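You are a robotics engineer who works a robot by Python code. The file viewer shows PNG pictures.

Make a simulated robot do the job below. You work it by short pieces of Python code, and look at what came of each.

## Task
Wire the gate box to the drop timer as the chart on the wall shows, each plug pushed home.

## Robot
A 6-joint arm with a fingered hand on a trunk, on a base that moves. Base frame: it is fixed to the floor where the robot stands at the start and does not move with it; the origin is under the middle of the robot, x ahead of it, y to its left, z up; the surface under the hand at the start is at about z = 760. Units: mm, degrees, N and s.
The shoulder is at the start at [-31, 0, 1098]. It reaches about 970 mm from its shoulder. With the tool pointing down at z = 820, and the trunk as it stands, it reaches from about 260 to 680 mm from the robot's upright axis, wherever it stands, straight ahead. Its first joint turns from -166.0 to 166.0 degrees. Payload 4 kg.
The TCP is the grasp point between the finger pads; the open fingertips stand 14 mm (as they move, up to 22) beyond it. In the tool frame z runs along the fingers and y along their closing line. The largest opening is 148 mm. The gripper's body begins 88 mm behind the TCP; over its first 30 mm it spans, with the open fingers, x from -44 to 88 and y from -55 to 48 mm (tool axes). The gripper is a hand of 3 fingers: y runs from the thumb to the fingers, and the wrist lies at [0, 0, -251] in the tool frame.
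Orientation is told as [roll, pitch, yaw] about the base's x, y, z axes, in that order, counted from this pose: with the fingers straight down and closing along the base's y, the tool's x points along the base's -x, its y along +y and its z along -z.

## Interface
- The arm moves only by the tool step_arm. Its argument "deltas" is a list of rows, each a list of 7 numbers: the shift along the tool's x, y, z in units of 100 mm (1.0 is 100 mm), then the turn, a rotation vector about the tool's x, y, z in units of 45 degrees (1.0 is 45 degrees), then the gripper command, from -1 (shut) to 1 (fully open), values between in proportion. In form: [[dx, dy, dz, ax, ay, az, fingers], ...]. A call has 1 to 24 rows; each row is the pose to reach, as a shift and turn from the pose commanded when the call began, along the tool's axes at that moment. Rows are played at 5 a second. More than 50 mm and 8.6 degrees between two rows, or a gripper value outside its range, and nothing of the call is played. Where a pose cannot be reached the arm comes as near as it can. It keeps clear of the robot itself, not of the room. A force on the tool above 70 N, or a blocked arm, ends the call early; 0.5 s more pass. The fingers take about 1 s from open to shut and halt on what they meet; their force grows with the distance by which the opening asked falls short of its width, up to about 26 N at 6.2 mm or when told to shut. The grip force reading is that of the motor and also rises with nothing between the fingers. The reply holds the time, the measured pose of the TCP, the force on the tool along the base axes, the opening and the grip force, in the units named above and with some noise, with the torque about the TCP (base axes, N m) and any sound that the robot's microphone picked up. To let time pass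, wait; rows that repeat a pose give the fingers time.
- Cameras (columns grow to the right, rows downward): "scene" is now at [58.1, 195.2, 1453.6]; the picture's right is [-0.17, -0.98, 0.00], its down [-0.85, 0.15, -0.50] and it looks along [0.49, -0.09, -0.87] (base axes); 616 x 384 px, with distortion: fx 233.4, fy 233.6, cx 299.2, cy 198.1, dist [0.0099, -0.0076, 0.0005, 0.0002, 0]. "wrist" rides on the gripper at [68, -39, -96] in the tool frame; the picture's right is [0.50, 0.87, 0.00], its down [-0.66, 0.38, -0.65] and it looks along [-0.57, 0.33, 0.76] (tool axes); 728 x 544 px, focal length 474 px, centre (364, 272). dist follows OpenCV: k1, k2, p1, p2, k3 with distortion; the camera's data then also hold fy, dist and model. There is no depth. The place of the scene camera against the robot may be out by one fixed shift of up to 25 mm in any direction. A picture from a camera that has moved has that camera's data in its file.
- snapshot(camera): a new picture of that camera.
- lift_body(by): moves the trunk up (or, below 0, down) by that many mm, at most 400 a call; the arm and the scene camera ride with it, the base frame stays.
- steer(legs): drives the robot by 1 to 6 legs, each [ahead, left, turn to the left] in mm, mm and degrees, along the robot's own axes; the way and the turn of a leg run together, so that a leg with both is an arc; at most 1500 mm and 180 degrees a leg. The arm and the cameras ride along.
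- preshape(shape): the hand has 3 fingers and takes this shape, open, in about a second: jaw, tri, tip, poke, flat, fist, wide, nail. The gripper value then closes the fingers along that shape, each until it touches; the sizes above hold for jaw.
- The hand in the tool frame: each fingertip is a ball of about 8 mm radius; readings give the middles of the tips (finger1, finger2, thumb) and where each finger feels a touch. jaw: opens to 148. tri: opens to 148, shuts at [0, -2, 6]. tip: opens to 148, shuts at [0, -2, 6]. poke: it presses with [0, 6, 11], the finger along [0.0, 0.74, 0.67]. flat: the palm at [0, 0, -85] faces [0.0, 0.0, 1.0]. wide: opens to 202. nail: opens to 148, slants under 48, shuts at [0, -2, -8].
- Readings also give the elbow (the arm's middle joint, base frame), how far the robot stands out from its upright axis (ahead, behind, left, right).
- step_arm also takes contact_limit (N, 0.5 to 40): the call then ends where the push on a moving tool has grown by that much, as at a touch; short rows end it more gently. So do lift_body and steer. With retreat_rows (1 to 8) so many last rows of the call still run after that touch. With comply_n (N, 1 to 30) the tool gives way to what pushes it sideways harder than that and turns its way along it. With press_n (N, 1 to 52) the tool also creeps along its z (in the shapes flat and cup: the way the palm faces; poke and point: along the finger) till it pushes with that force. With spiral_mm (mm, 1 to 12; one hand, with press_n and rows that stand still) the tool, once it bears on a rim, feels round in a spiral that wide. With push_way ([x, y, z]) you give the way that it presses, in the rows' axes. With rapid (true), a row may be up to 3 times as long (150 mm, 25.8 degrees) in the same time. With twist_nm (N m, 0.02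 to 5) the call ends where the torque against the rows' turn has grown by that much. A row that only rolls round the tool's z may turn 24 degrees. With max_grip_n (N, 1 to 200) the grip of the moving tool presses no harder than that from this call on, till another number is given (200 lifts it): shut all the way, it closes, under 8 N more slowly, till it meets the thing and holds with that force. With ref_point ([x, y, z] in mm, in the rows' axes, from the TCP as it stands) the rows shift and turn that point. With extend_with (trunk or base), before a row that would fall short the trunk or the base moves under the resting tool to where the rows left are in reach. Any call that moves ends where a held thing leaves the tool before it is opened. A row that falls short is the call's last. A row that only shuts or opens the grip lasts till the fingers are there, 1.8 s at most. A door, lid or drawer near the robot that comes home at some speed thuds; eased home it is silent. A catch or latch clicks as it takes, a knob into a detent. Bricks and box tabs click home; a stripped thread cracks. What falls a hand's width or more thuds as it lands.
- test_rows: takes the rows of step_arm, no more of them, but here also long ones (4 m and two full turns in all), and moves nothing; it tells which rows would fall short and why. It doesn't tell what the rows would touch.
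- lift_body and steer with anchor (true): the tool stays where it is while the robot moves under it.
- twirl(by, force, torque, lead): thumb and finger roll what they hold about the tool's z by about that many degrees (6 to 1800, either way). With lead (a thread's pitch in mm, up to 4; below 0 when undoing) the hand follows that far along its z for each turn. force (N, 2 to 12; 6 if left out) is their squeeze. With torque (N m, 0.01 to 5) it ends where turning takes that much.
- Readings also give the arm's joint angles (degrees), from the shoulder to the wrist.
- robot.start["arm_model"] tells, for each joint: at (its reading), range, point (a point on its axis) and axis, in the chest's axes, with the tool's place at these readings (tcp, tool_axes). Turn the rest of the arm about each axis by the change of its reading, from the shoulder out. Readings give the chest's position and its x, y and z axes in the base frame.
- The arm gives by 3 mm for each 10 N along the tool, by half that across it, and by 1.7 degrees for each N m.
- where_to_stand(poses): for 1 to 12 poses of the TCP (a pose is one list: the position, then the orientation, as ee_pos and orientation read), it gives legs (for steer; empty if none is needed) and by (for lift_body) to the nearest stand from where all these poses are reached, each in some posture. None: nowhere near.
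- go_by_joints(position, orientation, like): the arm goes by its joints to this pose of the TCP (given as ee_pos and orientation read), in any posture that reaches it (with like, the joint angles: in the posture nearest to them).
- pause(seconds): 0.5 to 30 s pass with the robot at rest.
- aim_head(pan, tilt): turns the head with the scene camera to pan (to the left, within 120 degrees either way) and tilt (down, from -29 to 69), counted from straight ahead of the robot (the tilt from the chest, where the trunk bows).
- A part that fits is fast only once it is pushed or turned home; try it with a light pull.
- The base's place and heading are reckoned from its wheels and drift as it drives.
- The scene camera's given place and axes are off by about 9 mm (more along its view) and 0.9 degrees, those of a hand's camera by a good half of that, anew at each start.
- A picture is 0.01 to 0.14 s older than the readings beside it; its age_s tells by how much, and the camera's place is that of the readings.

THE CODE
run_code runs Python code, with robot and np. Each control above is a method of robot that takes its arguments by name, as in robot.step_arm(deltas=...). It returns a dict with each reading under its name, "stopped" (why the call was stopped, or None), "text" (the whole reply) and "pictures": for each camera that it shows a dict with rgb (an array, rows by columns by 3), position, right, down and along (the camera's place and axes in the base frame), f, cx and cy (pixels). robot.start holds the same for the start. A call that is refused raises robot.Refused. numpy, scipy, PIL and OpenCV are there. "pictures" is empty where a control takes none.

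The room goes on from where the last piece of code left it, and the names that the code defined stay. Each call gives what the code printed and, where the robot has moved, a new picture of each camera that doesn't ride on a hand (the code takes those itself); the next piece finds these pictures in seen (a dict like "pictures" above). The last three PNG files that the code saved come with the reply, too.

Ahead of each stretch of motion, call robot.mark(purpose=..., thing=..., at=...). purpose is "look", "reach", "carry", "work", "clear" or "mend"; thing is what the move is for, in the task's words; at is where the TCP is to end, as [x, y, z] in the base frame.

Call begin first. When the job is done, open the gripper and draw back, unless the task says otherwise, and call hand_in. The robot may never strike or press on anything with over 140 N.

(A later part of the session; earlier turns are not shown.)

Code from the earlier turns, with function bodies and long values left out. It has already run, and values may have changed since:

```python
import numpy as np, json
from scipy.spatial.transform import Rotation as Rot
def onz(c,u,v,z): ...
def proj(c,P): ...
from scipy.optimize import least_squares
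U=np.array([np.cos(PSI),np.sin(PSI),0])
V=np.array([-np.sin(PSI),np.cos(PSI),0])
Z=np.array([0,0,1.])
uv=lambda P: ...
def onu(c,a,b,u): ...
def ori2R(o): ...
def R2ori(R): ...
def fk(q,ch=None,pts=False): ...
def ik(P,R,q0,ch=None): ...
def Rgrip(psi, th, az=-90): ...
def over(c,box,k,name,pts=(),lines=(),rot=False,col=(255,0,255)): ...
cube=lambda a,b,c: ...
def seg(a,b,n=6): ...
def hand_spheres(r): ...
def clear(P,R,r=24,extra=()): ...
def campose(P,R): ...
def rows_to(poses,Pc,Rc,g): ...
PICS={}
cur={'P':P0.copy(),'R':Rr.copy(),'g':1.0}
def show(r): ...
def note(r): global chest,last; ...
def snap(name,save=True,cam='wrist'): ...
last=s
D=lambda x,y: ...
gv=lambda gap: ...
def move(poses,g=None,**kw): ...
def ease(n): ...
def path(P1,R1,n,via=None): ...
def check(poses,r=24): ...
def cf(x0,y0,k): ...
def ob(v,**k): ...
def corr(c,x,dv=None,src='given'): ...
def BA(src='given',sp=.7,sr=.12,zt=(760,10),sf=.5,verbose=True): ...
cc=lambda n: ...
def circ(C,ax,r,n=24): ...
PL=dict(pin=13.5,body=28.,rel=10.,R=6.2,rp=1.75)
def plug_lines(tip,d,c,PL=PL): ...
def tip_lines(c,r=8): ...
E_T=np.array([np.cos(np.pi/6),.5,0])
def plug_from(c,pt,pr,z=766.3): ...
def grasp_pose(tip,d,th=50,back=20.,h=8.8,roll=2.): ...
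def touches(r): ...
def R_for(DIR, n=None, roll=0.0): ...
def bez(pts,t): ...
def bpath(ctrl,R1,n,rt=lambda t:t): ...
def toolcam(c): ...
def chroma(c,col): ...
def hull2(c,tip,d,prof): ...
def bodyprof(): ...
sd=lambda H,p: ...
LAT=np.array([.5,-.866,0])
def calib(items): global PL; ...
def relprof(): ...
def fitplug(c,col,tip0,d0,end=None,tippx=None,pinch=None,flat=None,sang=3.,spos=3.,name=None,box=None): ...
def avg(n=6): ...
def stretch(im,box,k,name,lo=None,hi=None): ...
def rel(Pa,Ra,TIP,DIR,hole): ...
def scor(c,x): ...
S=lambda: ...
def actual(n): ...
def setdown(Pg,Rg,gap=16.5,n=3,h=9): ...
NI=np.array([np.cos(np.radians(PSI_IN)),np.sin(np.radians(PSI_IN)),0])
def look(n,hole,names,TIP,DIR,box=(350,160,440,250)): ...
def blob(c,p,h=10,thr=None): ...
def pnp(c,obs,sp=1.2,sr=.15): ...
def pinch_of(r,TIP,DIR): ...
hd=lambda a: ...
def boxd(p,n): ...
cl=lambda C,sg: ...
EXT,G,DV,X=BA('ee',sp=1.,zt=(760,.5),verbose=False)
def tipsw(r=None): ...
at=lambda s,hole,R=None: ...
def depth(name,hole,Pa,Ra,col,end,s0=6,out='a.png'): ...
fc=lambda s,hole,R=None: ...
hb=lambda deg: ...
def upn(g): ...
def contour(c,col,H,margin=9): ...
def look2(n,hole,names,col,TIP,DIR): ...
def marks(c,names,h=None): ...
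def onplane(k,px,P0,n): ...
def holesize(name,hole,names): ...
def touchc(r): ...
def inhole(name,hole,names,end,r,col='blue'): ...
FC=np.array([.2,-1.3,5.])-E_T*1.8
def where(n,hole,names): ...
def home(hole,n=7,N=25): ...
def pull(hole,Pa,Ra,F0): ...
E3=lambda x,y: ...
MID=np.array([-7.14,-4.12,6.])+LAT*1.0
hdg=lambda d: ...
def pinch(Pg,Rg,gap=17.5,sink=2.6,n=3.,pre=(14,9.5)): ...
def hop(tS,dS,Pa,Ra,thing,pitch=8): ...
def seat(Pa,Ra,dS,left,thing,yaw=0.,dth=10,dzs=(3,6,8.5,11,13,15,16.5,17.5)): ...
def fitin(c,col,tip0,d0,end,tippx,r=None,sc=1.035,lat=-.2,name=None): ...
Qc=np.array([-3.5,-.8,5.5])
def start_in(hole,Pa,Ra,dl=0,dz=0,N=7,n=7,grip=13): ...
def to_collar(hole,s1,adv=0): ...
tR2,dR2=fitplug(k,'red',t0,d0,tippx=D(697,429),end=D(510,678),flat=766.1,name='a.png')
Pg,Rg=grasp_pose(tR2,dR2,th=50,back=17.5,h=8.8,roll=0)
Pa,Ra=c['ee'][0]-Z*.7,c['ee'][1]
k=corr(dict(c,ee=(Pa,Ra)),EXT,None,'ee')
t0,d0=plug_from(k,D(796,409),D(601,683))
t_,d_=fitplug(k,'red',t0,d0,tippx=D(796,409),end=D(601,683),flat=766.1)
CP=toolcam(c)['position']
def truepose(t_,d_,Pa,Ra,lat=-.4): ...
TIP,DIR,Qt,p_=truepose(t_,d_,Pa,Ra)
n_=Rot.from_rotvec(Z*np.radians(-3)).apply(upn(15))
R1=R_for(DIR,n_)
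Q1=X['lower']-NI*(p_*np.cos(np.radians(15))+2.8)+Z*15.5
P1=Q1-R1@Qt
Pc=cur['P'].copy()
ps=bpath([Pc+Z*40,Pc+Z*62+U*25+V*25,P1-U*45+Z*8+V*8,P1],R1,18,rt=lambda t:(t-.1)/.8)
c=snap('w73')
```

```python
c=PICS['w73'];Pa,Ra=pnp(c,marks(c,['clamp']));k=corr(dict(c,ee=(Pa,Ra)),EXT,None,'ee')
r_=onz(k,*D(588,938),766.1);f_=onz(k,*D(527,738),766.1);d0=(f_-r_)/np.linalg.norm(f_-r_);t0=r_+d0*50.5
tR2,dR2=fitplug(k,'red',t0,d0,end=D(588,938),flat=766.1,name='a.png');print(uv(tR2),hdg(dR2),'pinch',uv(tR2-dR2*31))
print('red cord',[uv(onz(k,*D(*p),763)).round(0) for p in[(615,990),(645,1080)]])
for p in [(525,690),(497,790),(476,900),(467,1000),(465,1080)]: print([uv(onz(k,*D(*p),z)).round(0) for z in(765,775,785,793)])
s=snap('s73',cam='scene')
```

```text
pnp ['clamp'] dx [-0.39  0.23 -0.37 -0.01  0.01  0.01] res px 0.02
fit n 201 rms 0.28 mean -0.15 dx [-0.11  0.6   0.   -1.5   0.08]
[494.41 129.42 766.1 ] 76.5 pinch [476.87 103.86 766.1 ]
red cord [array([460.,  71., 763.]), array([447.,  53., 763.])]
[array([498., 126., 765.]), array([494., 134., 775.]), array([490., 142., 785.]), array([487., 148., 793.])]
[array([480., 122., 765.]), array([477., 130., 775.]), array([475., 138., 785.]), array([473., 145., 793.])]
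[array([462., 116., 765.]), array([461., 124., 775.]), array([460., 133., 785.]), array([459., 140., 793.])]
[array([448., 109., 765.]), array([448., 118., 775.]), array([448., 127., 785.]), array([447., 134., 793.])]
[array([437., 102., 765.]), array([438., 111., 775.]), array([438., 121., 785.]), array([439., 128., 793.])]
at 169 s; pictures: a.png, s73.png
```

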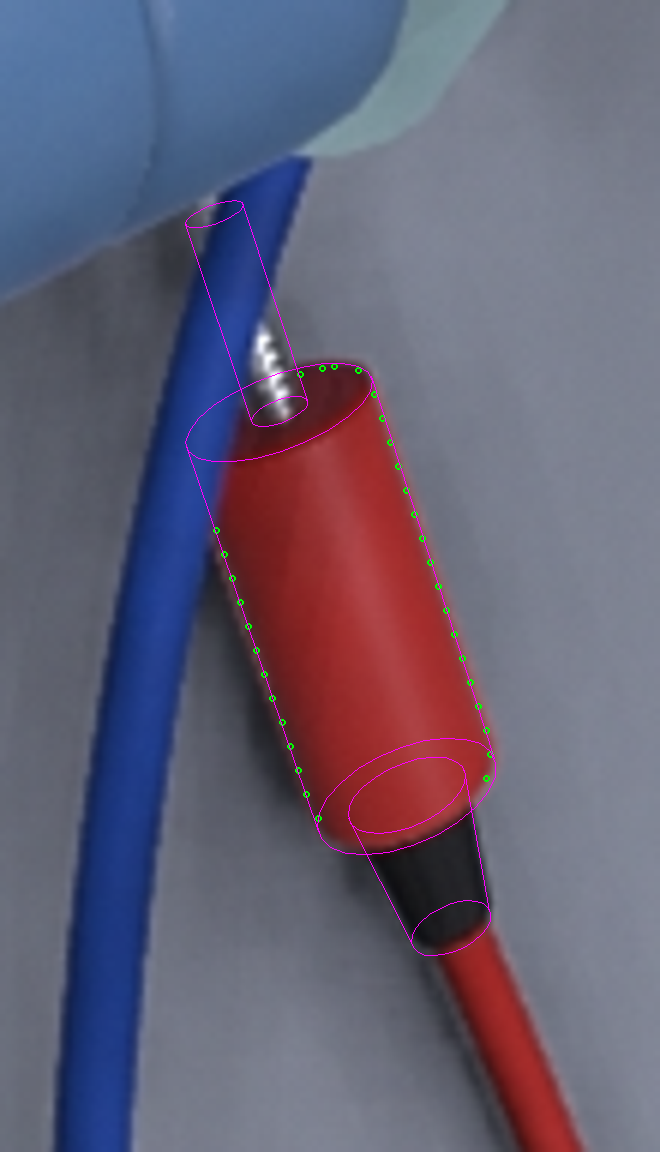

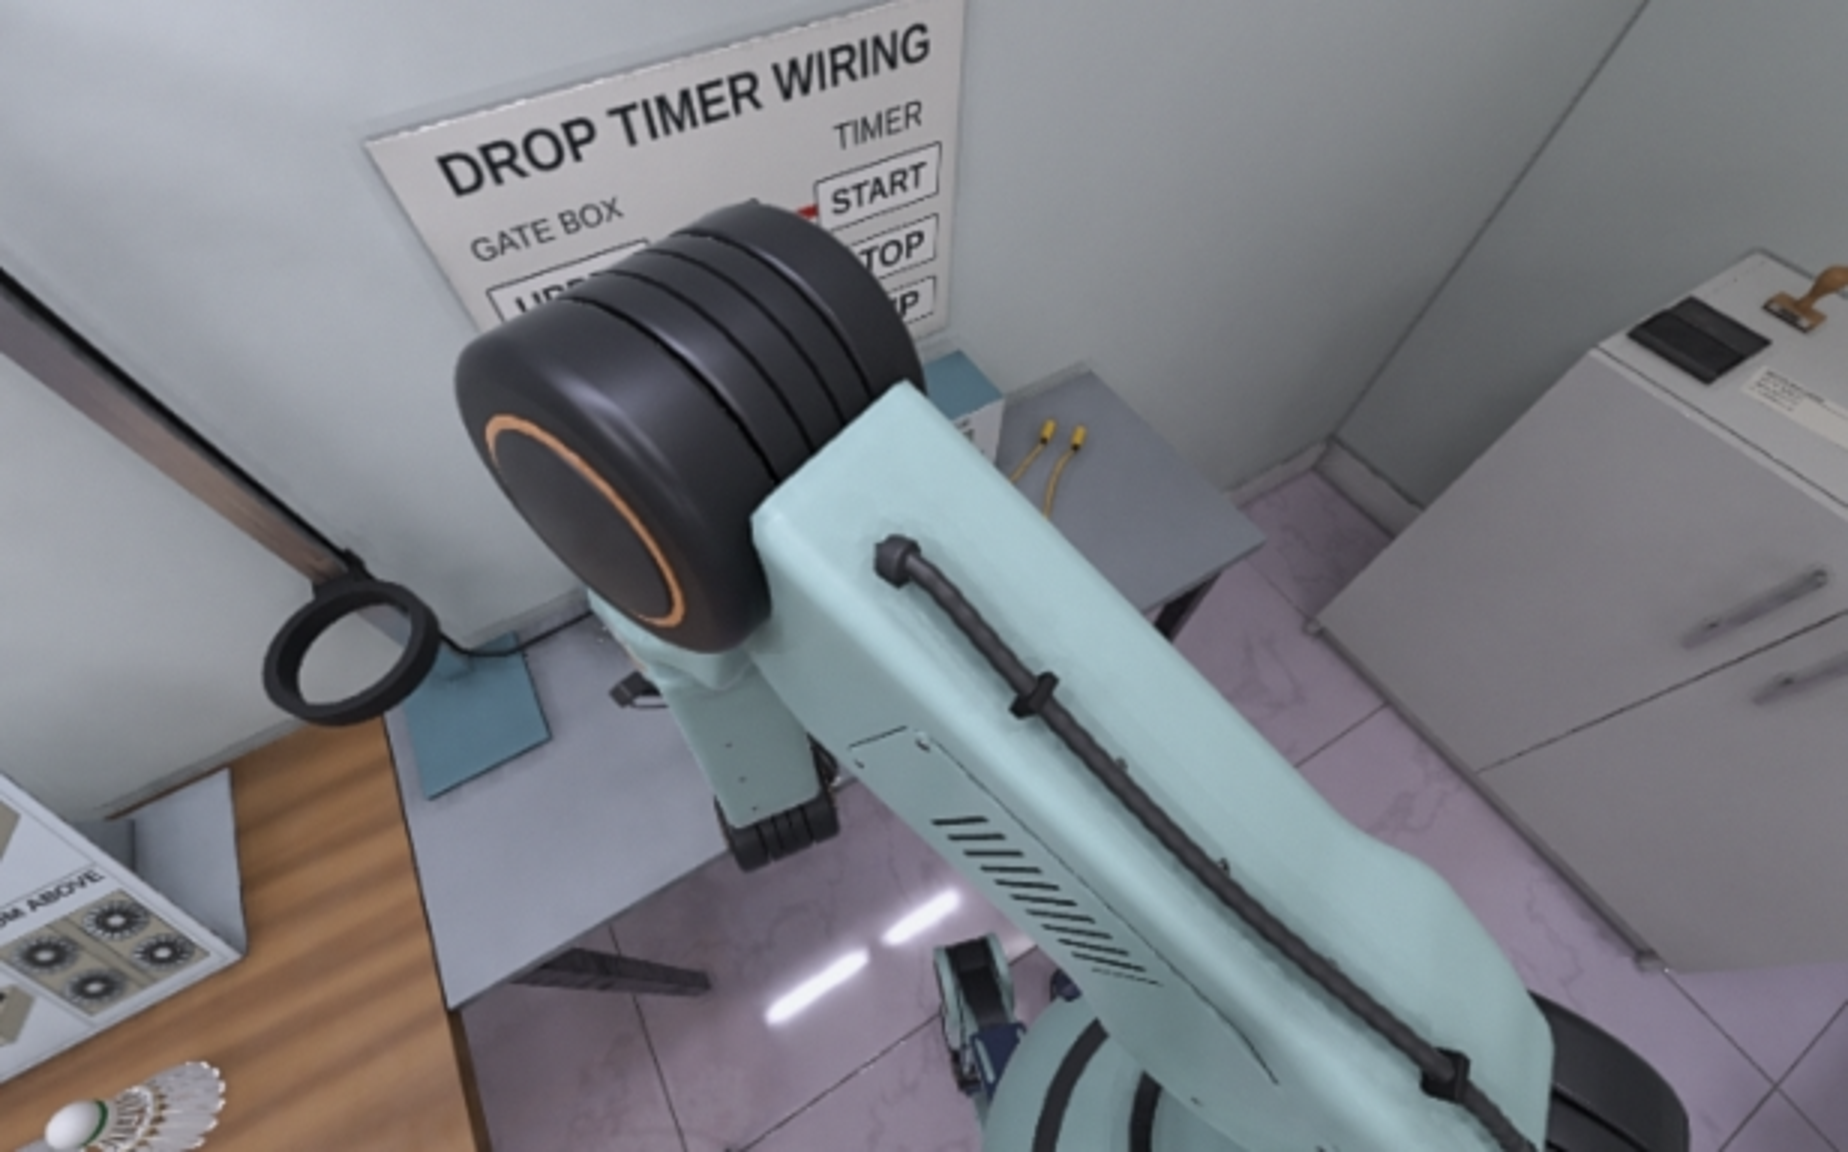

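```python
cur.update(P=Pa,R=Ra);Pc=Pa.copy()
Pg,Rg=grasp_pose(tR2,dR2,th=45,back=16.5,h=8.8,roll=0)
ps=bpath([Pc-U*15-V*22+Z*6,Pg+Z*50-V*4,Pg+Z*17],Rg,11,rt=lambda t:t/.85);check(ps,20)
for p,R in ps: print(uv(p+R@MID).round(0),hdg(R[:,2]))
robot.mark(purpose='mend',thing='pick the dropped red plug up again',at=Pg.round(1).tolist())
r=move(ps,g=gv(18),max_grip_n=2.4);tipsw();c=snap('w74')
```

```text
clear {'gate': 31, 'timer': 80, 'wall': 121, 'ring': 113, 'post': 228, 'table': 15} step [7.8 8.6] q min [-43.92  38.5    0.   119.54 -74.35 -71.11  50.29] max [-13.27  47.73   0.   135.11  26.39 -39.02  74.52]
[501. 147. 820.] 18.9
[497. 142. 821.] 23.9
[494. 136. 821.] 30.1
[490. 129. 820.] 37.2
[486. 122. 819.] 45.0
[483. 116. 815.] 53.3
[481. 110. 810.] 61.8
[479. 107. 804.] 70.1
[478. 105. 798.] 76.5
[478. 104. 791.] 76.5
[478. 105. 786.] 76.5
t 171.5 stop None | uvz [480.51 105.19 795.  ] ori [27.0, 37.7, -63.9] F [-0.56  0.22 -0.2 ] M [ 0.   -0.02 -0.02] gap 17.9 ff 0.1
   tips [[15.6, 8.9, 6.0], [-15.5, 7.8, 6.3], [0.2, -17.4, 5.7]] q [-13.2, 42.0, 0.0, 119.3, -72.8, -39.5, 72.3] chest [-59.8, 0.4, 1102.9]
   >> joints allow a turn about the tool's z of: [100.0, -240.0]
th 45.2 tips [array([490. , 119.2, 803.5]), array([491.3,  95.1, 783.9]), array([466.9, 112.1, 784.9])] r [17.96 17.35 17.4 ]
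at 171 s; pictures: scene, w74.png
```

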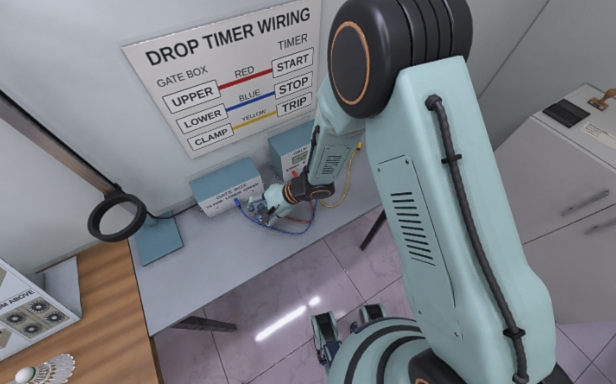

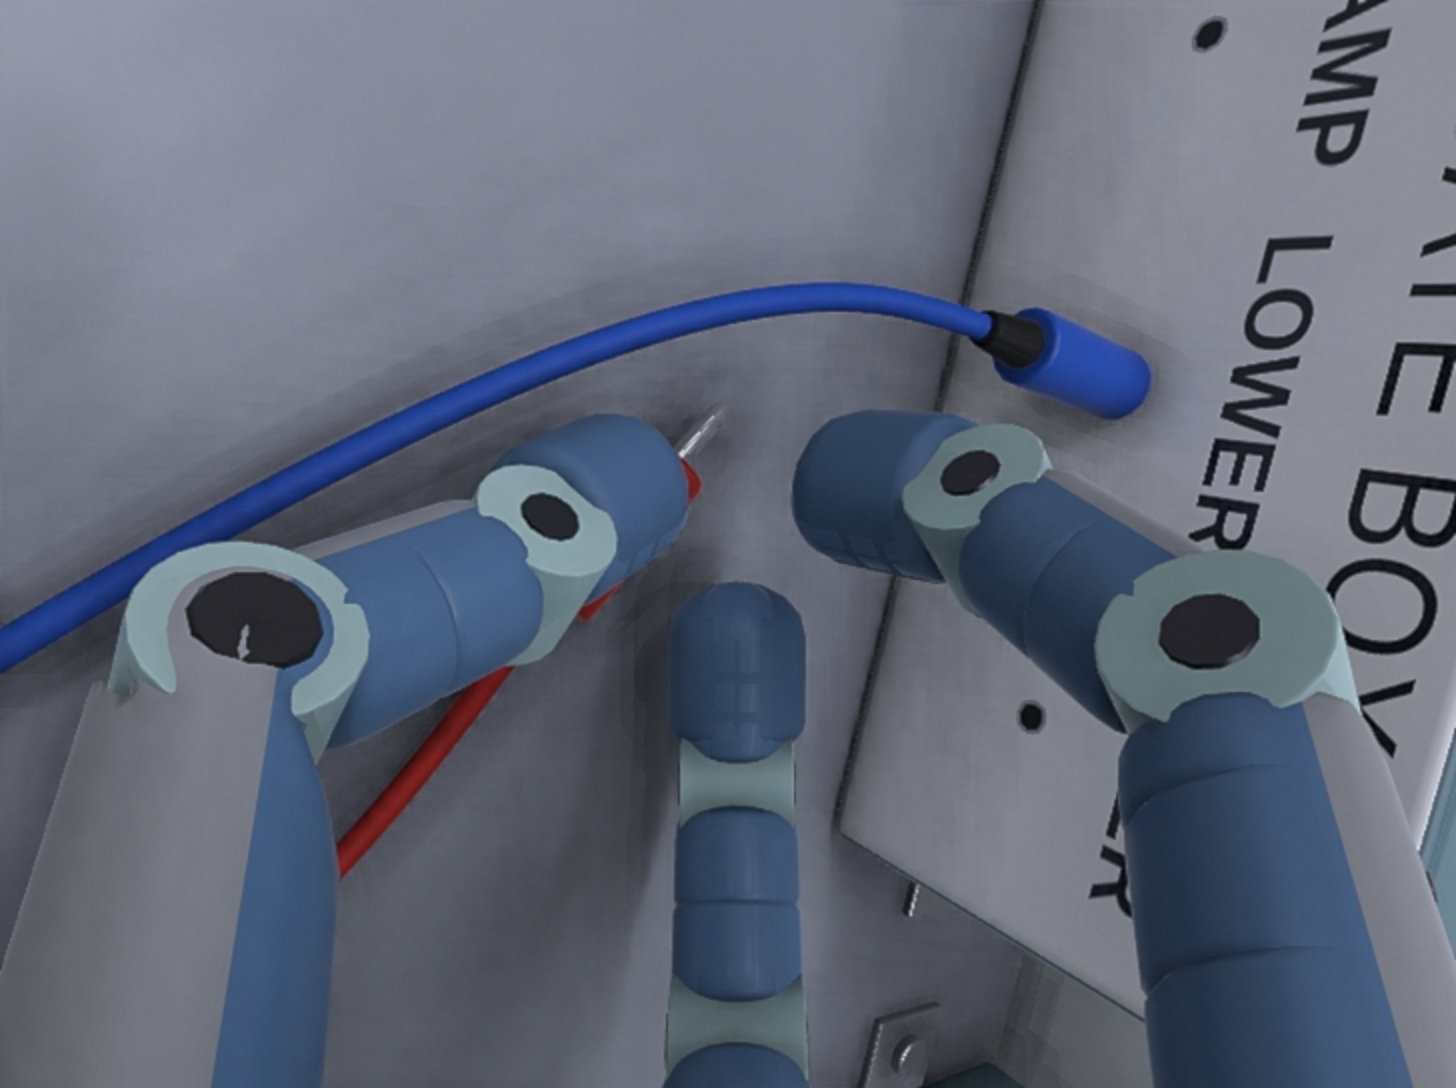

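```python
c=PICS['w74'];Pa,Ra=pnp(c,{'clamp':blob(c,D(1210,35),12),'upper':blob(c,D(1031,717),12)});k=corr(dict(c,ee=(Pa,Ra)),EXT,None,'ee')
P73,R73=pnp(PICS['w73'],marks(PICS['w73'],['clamp']));k73=corr(dict(PICS['w73'],ee=(P73,R73)),EXT,None,'ee')
t_,d_=fitplug(k,'red',tR2,dR2,tippx=D(720,413),flat=766.1,sang=1.5,name='a.png');print(uv(t_),hdg(d_),uv(tR2))
cv=np.array([D(*p) for p in[(525,690),(497,790),(476,900),(467,1000),(465,1080)]])
lf=np.cross(Z,d_);Q=t_-d_*30
for p in[(760,300),(660,322),(540,365),(420,420),(300,480),(180,548),(20,640)]:
    best=None
    for z in np.arange(762,798,.5):
        P=onz(k,*D(*p),z);q=proj(k73,P)
        if cv[0,1]-25<q[1]<cv[-1,1]+40:
            er=abs(q[0]-np.polyval(np.polyfit(cv[:,1],cv[:,0],2),q[1]))
            if best is None or er<best[0]: best=(er,P)
    if best: print(p,uv(best[1]).round(1),'err',round(best[0],1),'along',round((best[1]-Q)@d_,1),'left',round((best[1]-Q)@lf,1))
over(k,(470,130,600,230),8,'b.png',[X['lower']],plug_lines(X['lower']+NI*13.3,NI,k))
```

```text
pnp ['clamp', 'upper'] dx [ 0.76 -1.85  0.53 -0.05 -0.03 -0.01] res px 0.09
pnp ['clamp'] dx [-0.39  0.23 -0.37 -0.01  0.01  0.01] res px 0.02
fit n 67 rms 0.51 mean 0.03 dx [-0.03 -2.5  -0.   -0.1   0.  ]
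[493.45 127.13 766.09] 76.6 [494.41 129.42 766.1 ]
(760, 300) [479.6 140.1 786. ] err 0.3 along 32.9 left 18.8
(660, 322) [467.3 133.6 782.5] err 0.3 along 20.6 left 25.3
(540, 365) [454.2 124.5 778.5] err 0.3 along 5.7 left 30.9
(420, 420) [442.3 114.6 775. ] err 0.3 along -9.2 left 35.1
(300, 480) [430.9 105.1 773.5] err 0.0 along -23.5 left 39.2
at 171 s; pictures: a.png, b.png
```

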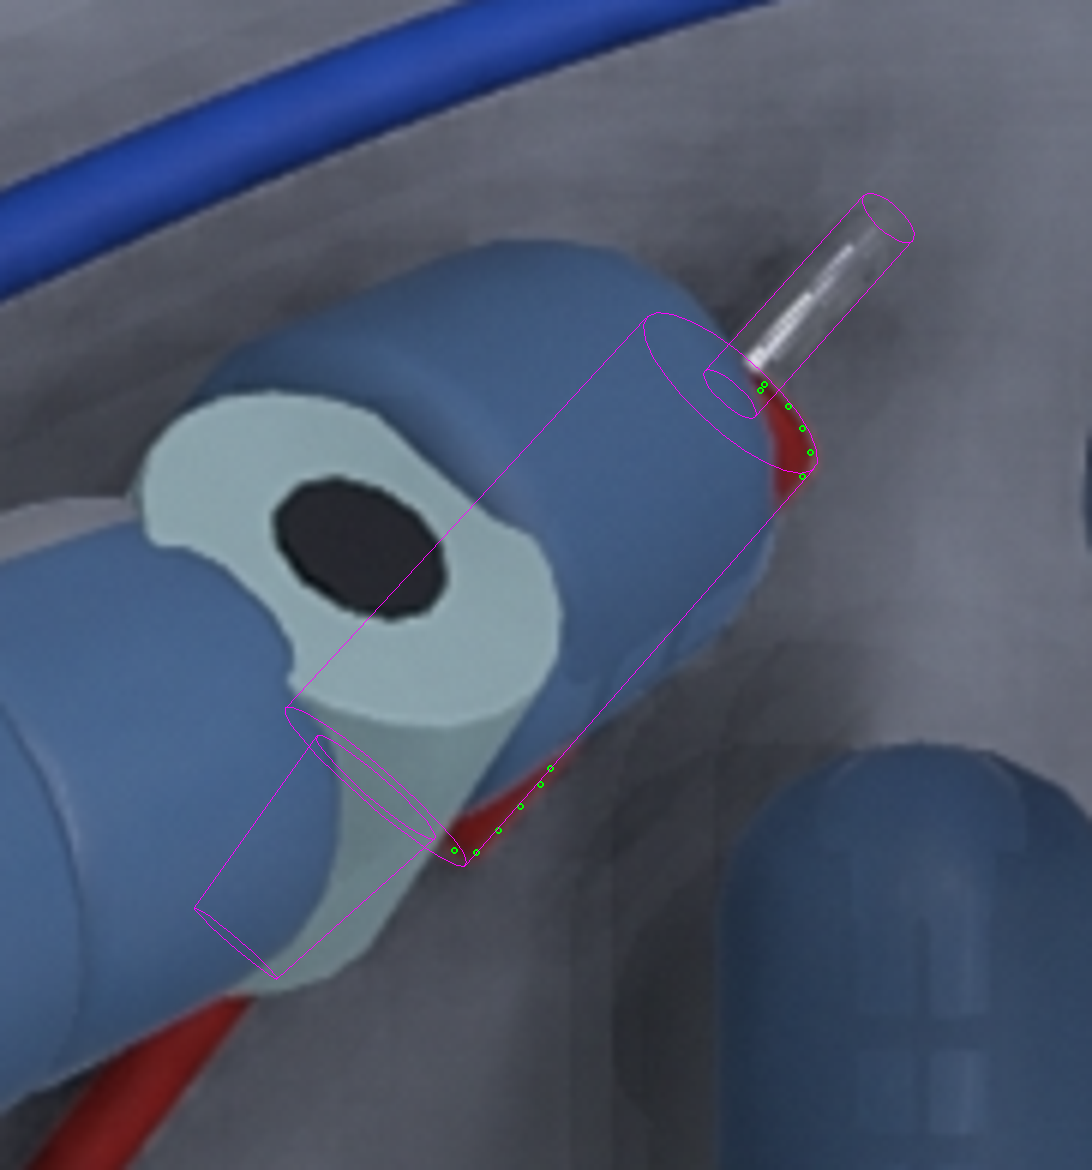

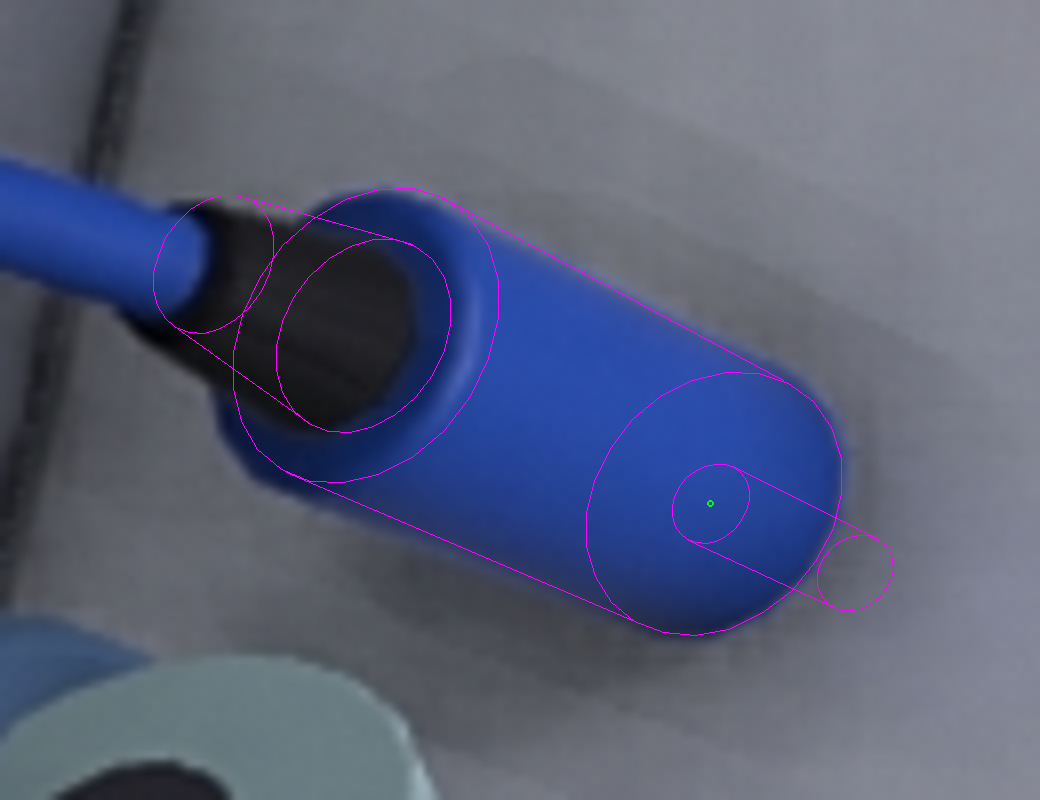

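```python
import inspect
cur.update(P=Pa,R=Ra)
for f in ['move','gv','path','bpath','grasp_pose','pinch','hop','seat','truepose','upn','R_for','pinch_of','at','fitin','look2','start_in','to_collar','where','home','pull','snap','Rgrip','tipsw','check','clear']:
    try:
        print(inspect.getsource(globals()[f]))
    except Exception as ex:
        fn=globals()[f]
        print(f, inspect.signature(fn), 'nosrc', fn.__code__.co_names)
```

```text
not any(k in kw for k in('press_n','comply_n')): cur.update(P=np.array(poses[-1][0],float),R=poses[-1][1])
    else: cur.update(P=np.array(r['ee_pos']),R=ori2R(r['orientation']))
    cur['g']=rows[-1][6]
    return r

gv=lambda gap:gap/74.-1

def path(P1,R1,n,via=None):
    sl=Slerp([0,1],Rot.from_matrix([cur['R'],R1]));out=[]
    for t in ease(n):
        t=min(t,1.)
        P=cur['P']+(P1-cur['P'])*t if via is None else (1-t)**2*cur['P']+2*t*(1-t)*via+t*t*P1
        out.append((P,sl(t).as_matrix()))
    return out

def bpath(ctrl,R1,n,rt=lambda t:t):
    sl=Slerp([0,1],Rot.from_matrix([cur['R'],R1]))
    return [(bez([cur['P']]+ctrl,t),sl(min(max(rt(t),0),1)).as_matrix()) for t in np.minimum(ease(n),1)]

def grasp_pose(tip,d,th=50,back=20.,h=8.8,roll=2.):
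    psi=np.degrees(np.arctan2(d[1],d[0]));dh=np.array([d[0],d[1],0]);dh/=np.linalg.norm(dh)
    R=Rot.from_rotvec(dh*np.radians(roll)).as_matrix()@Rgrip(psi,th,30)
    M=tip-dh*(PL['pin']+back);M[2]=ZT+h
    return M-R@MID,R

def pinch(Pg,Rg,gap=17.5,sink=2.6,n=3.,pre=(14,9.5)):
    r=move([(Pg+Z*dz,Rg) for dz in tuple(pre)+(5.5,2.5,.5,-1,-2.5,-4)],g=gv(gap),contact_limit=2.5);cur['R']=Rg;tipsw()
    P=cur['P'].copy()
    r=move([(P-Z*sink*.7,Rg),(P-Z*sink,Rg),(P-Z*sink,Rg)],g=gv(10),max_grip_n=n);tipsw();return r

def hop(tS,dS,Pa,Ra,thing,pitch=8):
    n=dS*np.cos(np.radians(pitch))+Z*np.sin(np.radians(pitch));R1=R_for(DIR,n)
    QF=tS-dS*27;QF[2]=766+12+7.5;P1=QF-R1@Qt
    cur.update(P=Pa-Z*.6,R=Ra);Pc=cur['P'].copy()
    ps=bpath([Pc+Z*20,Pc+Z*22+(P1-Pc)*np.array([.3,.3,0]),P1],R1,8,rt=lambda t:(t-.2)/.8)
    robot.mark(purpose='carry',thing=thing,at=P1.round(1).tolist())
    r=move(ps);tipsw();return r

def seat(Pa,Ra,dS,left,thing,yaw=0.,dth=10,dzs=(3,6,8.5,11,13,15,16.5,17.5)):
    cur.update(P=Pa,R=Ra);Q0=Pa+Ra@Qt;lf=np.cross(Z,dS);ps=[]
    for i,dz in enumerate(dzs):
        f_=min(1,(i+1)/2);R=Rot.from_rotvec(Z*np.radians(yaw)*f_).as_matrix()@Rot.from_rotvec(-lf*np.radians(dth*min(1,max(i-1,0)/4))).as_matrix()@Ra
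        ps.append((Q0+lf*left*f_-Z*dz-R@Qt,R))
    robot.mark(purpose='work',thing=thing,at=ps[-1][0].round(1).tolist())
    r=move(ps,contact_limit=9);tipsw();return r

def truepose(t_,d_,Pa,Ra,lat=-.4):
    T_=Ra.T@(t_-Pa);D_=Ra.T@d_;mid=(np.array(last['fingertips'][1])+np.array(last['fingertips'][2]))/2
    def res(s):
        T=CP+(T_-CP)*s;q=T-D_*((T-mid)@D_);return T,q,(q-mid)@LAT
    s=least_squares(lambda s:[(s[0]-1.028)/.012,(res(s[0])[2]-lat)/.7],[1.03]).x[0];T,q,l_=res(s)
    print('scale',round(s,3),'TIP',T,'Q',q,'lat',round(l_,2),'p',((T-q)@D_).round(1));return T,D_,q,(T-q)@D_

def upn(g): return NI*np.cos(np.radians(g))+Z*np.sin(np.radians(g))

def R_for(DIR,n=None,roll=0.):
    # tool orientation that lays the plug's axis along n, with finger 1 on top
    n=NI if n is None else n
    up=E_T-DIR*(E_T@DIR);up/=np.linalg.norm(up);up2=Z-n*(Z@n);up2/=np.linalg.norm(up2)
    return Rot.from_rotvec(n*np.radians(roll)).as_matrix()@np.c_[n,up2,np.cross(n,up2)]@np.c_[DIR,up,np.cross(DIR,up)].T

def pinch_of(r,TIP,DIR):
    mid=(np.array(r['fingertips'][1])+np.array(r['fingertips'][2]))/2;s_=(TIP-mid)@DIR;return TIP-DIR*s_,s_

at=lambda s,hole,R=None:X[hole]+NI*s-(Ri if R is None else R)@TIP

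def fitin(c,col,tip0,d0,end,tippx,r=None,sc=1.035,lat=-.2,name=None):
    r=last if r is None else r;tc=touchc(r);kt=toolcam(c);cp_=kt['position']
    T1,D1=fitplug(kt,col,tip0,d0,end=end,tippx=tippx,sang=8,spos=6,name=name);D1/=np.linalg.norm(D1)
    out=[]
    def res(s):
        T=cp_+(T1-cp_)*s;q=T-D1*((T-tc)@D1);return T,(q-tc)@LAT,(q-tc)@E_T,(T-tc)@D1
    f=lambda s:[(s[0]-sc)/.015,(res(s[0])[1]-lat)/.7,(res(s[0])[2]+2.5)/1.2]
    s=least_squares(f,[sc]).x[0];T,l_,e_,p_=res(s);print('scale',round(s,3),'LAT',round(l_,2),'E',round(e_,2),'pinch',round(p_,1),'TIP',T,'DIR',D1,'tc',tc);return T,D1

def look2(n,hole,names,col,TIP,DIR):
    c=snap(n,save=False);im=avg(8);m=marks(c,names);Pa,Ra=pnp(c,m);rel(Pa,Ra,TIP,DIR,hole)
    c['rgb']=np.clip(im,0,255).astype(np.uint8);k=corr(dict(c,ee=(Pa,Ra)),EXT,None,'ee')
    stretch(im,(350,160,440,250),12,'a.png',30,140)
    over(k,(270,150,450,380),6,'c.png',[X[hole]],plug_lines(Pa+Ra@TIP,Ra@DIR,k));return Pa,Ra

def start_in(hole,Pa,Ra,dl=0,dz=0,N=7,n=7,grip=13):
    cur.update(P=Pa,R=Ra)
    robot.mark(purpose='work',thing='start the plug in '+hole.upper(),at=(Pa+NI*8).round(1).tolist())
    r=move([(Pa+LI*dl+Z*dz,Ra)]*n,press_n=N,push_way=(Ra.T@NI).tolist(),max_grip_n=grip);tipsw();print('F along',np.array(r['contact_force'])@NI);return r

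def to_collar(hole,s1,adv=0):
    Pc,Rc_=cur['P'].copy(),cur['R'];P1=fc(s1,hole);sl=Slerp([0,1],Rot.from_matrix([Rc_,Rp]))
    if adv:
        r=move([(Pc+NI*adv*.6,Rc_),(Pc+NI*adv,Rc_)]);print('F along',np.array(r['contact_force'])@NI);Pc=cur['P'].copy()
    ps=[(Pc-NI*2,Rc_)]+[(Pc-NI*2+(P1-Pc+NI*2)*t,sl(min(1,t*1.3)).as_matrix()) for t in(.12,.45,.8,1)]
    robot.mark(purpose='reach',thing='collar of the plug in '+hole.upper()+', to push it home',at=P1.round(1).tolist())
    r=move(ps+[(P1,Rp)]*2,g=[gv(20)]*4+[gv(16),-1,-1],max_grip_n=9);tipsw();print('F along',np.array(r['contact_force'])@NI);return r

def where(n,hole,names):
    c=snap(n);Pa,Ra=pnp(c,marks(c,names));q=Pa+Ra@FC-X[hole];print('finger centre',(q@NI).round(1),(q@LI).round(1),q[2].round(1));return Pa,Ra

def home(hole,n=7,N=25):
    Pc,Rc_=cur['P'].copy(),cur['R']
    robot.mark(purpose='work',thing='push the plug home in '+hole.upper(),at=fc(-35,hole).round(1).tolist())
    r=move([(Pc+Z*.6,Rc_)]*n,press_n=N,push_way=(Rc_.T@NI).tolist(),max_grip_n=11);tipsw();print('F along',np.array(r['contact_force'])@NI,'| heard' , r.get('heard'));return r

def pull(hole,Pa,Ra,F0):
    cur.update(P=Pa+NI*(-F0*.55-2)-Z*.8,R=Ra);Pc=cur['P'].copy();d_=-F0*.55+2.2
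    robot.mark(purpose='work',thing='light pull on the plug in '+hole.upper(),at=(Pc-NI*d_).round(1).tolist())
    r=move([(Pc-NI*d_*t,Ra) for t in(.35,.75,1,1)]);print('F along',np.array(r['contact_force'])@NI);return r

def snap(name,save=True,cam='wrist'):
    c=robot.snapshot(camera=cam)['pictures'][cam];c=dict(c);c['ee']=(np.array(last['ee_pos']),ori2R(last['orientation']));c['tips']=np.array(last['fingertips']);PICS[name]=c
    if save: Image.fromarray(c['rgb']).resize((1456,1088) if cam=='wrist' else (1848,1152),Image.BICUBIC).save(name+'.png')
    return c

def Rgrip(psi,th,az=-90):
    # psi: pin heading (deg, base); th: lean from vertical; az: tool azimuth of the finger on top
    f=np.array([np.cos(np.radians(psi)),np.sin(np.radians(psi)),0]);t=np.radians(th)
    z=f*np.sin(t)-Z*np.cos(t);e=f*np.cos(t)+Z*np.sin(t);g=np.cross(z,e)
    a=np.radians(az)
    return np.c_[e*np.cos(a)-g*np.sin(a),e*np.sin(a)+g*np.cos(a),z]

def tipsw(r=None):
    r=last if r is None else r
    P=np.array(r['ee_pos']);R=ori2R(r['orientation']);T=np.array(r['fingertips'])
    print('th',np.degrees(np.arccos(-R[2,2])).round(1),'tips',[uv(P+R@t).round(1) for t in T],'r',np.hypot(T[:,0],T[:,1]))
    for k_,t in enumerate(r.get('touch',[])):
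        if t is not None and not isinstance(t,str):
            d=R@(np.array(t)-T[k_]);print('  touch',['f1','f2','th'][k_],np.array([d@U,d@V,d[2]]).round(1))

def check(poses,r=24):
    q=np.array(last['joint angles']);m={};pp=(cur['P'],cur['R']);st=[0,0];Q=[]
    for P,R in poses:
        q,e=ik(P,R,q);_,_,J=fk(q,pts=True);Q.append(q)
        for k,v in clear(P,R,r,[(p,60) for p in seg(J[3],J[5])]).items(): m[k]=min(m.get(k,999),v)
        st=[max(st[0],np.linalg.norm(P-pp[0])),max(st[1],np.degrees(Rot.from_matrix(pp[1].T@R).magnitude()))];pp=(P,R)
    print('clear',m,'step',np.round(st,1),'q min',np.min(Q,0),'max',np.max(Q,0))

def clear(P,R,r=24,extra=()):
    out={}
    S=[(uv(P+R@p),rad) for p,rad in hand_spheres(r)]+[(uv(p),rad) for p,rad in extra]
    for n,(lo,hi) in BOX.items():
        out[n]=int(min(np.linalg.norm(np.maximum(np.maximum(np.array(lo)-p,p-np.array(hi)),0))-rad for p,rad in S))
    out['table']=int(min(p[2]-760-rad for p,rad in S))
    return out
at 171 s; pictures: none, as the robot has not moved
```

```python
print(PL,MID,Qc,FC,LAT,E_T,CP)
c=snap('w75');cs=snap('s75',cam='scene')
```

```text
{'pin': np.float64(13.286433738847709), 'body': np.float64(27.287635608341017), 'rel': np.float64(9.96329984846787), 'R': 5.8, 'rp': 1.75} [-6.64 -4.99  6.  ] [-3.5 -0.8  5.5] [-1.36 -2.2   5.  ] [ 0.5  -0.87  0.  ] [0.87 0.5  0.  ] [ 71.67 -43.41 -88.8 ]
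at 171 s; pictures: w75.png, s75.png
```

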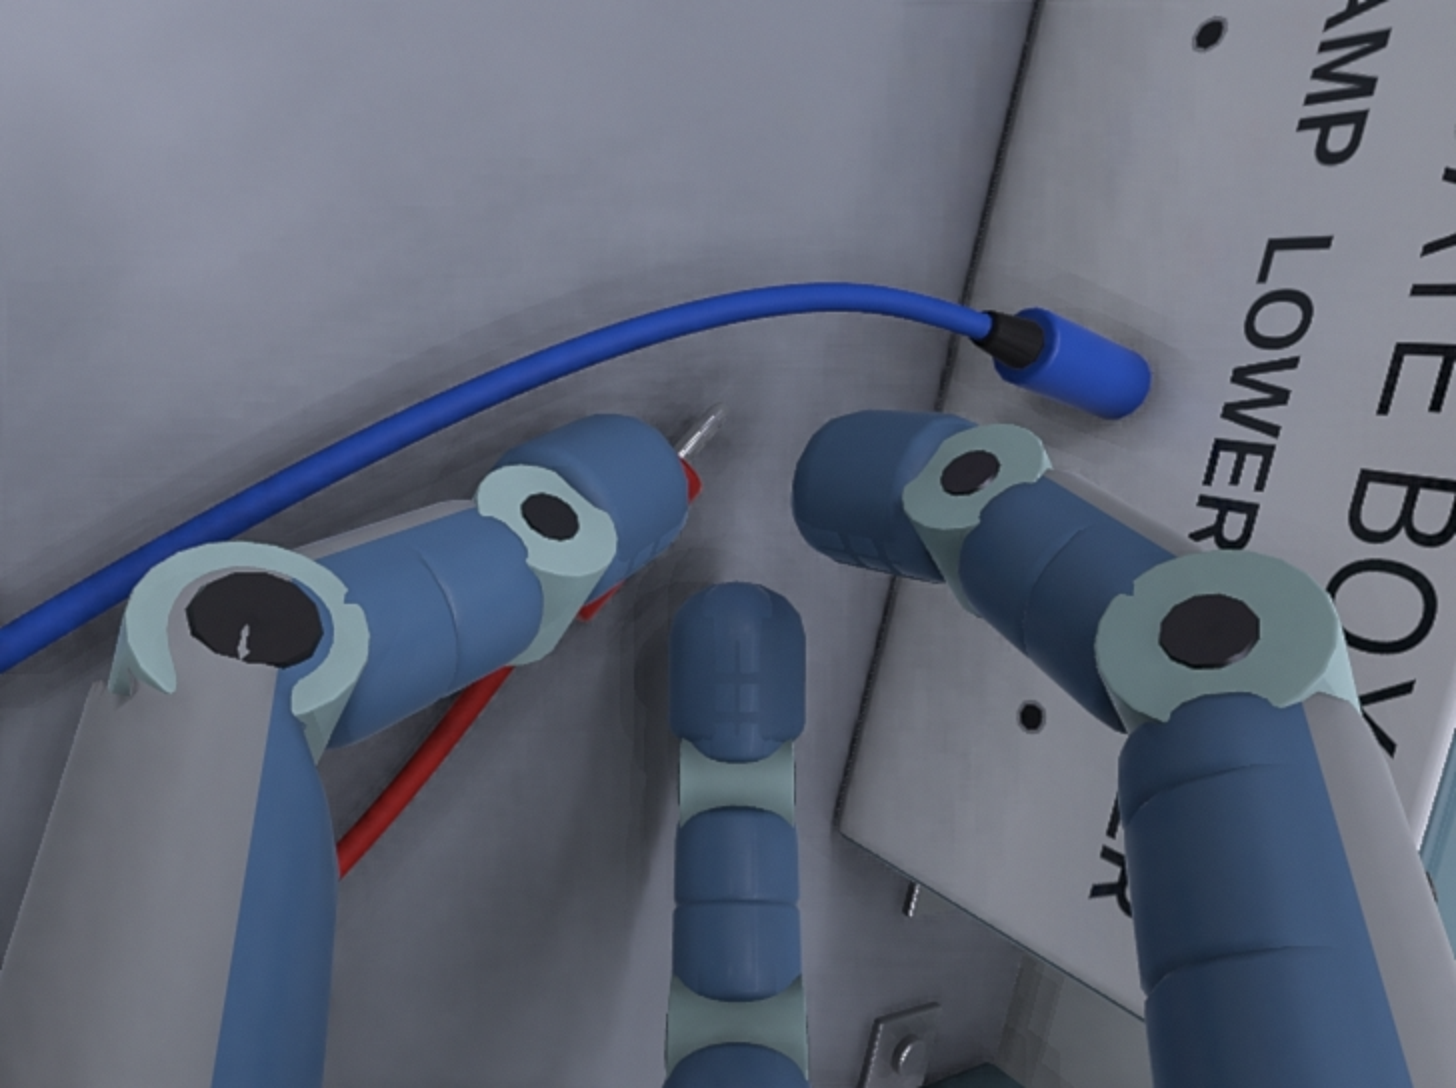

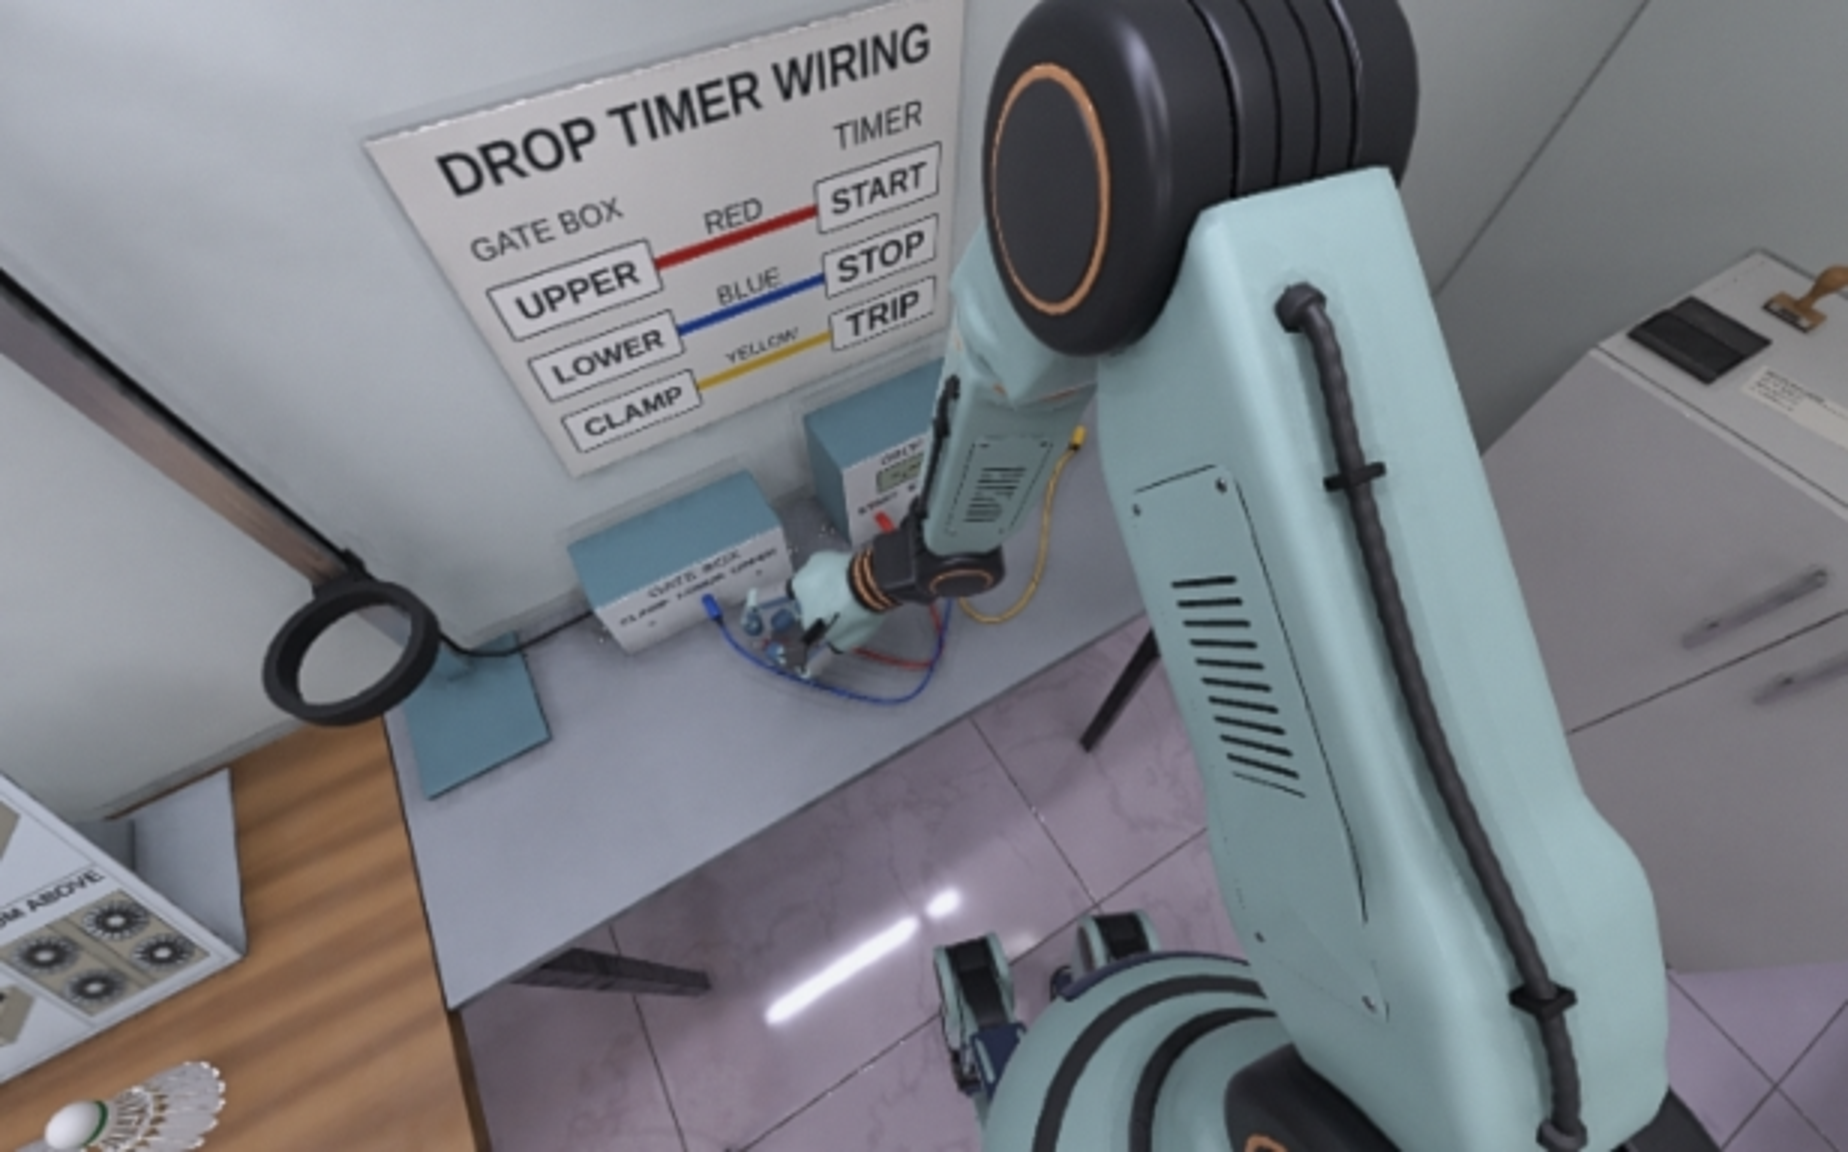

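```python
Pg,Rg=grasp_pose(t_,d_,th=45,back=16.5,h=8.8,roll=0)
print(uv(cur['P']),uv(Pg),np.degrees(Rot.from_matrix(cur['R'].T@Rg).magnitude()))
robot.mark(purpose='reach',thing='second red plug',at=Pg.round(1).tolist())
r=pinch(Pg,Rg,n=2.4,pre=(14,9.5))
c=snap('w76');m=marks(c,['clamp','upper']);Pa,Ra=pnp(c,m)
```

```text
[480.56 103.19 795.53] [478.35 103.29 778.87] 0.3712064832240959
t 173.5 stop stopped in row 8: the force on the tool changed by as much as was asked; the commanded pose now lies on the row's line, as far along as the tool got | uvz [477.47 105.92 779.6 ] ori [26.4, 38.0, -64.3] F [ 0.44 -0.81  2.1 ] M [0.02 0.03 0.04] gap 17.5 ff 0.0
   tips [[15.6, 8.9, 6.0], [-15.5, 7.8, 6.3], [0.4, -16.4, 6.2]] q [-13.1, 44.5, 0.0, 118.6, -71.7, -40.1, 70.6] chest [-59.9, 0.3, 1102.8]
   >> touch: [-, -, [-5.5, -17.5, 14.8]]
   >> joints allow a turn about the tool's z of: [100.0, -240.0]
   >> stopped in row 8: the force on the tool changed by as much as was asked; the commanded pose now lies on the row's line, as far along as the tool got
th 45.1 tips [array([487. , 119.9, 788.1]), array([488.1,  95.9, 768.3]), array([464.9, 113.1, 769.7])] r [17.96 17.35 16.4 ]
  touch th [  2.8   0.6 -10.1]
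t 174.9 stop None | uvz [477.79 105.91 776.9 ] ori [26.4, 38.1, -64.1] F [-0.83  0.64  4.2 ] M [ 0.04  0.01 -0.01] gap 17.7 ff 1.8
   tips [[11.6, 5.5, 4.2], [-12.3, 8.3, 5.2], [-0.2, -14.4, 4.5]] q [-13.1, 44.8, 0.0, 118.3, -71.7, -40.2, 70.7] chest [-60.0, 0.4, 1102.9]
   >> touch: [-, [-11.1, 1.1, 6.6], [-4.8, -13.2, 11.4]]
   >> joints allow a turn about the tool's z of: [100.0, -240.0]
th 45.2 tips [array([483.7, 116.4, 783. ]), array([488.3,  97.7, 768.5]), array([466.4, 111.2, 768.6])] r [12.84 14.84 14.4 ]
  touch f2 [-6.1  3.2 -2.8]
  touch th [ 4.1  0.2 -7.3]
pnp ['clamp', 'upper'] dx [ 1.84 -1.72  0.94 -0.25 -0.11  0.07] res px 0.33
at 175 s; pictures: scene, w76.png
```

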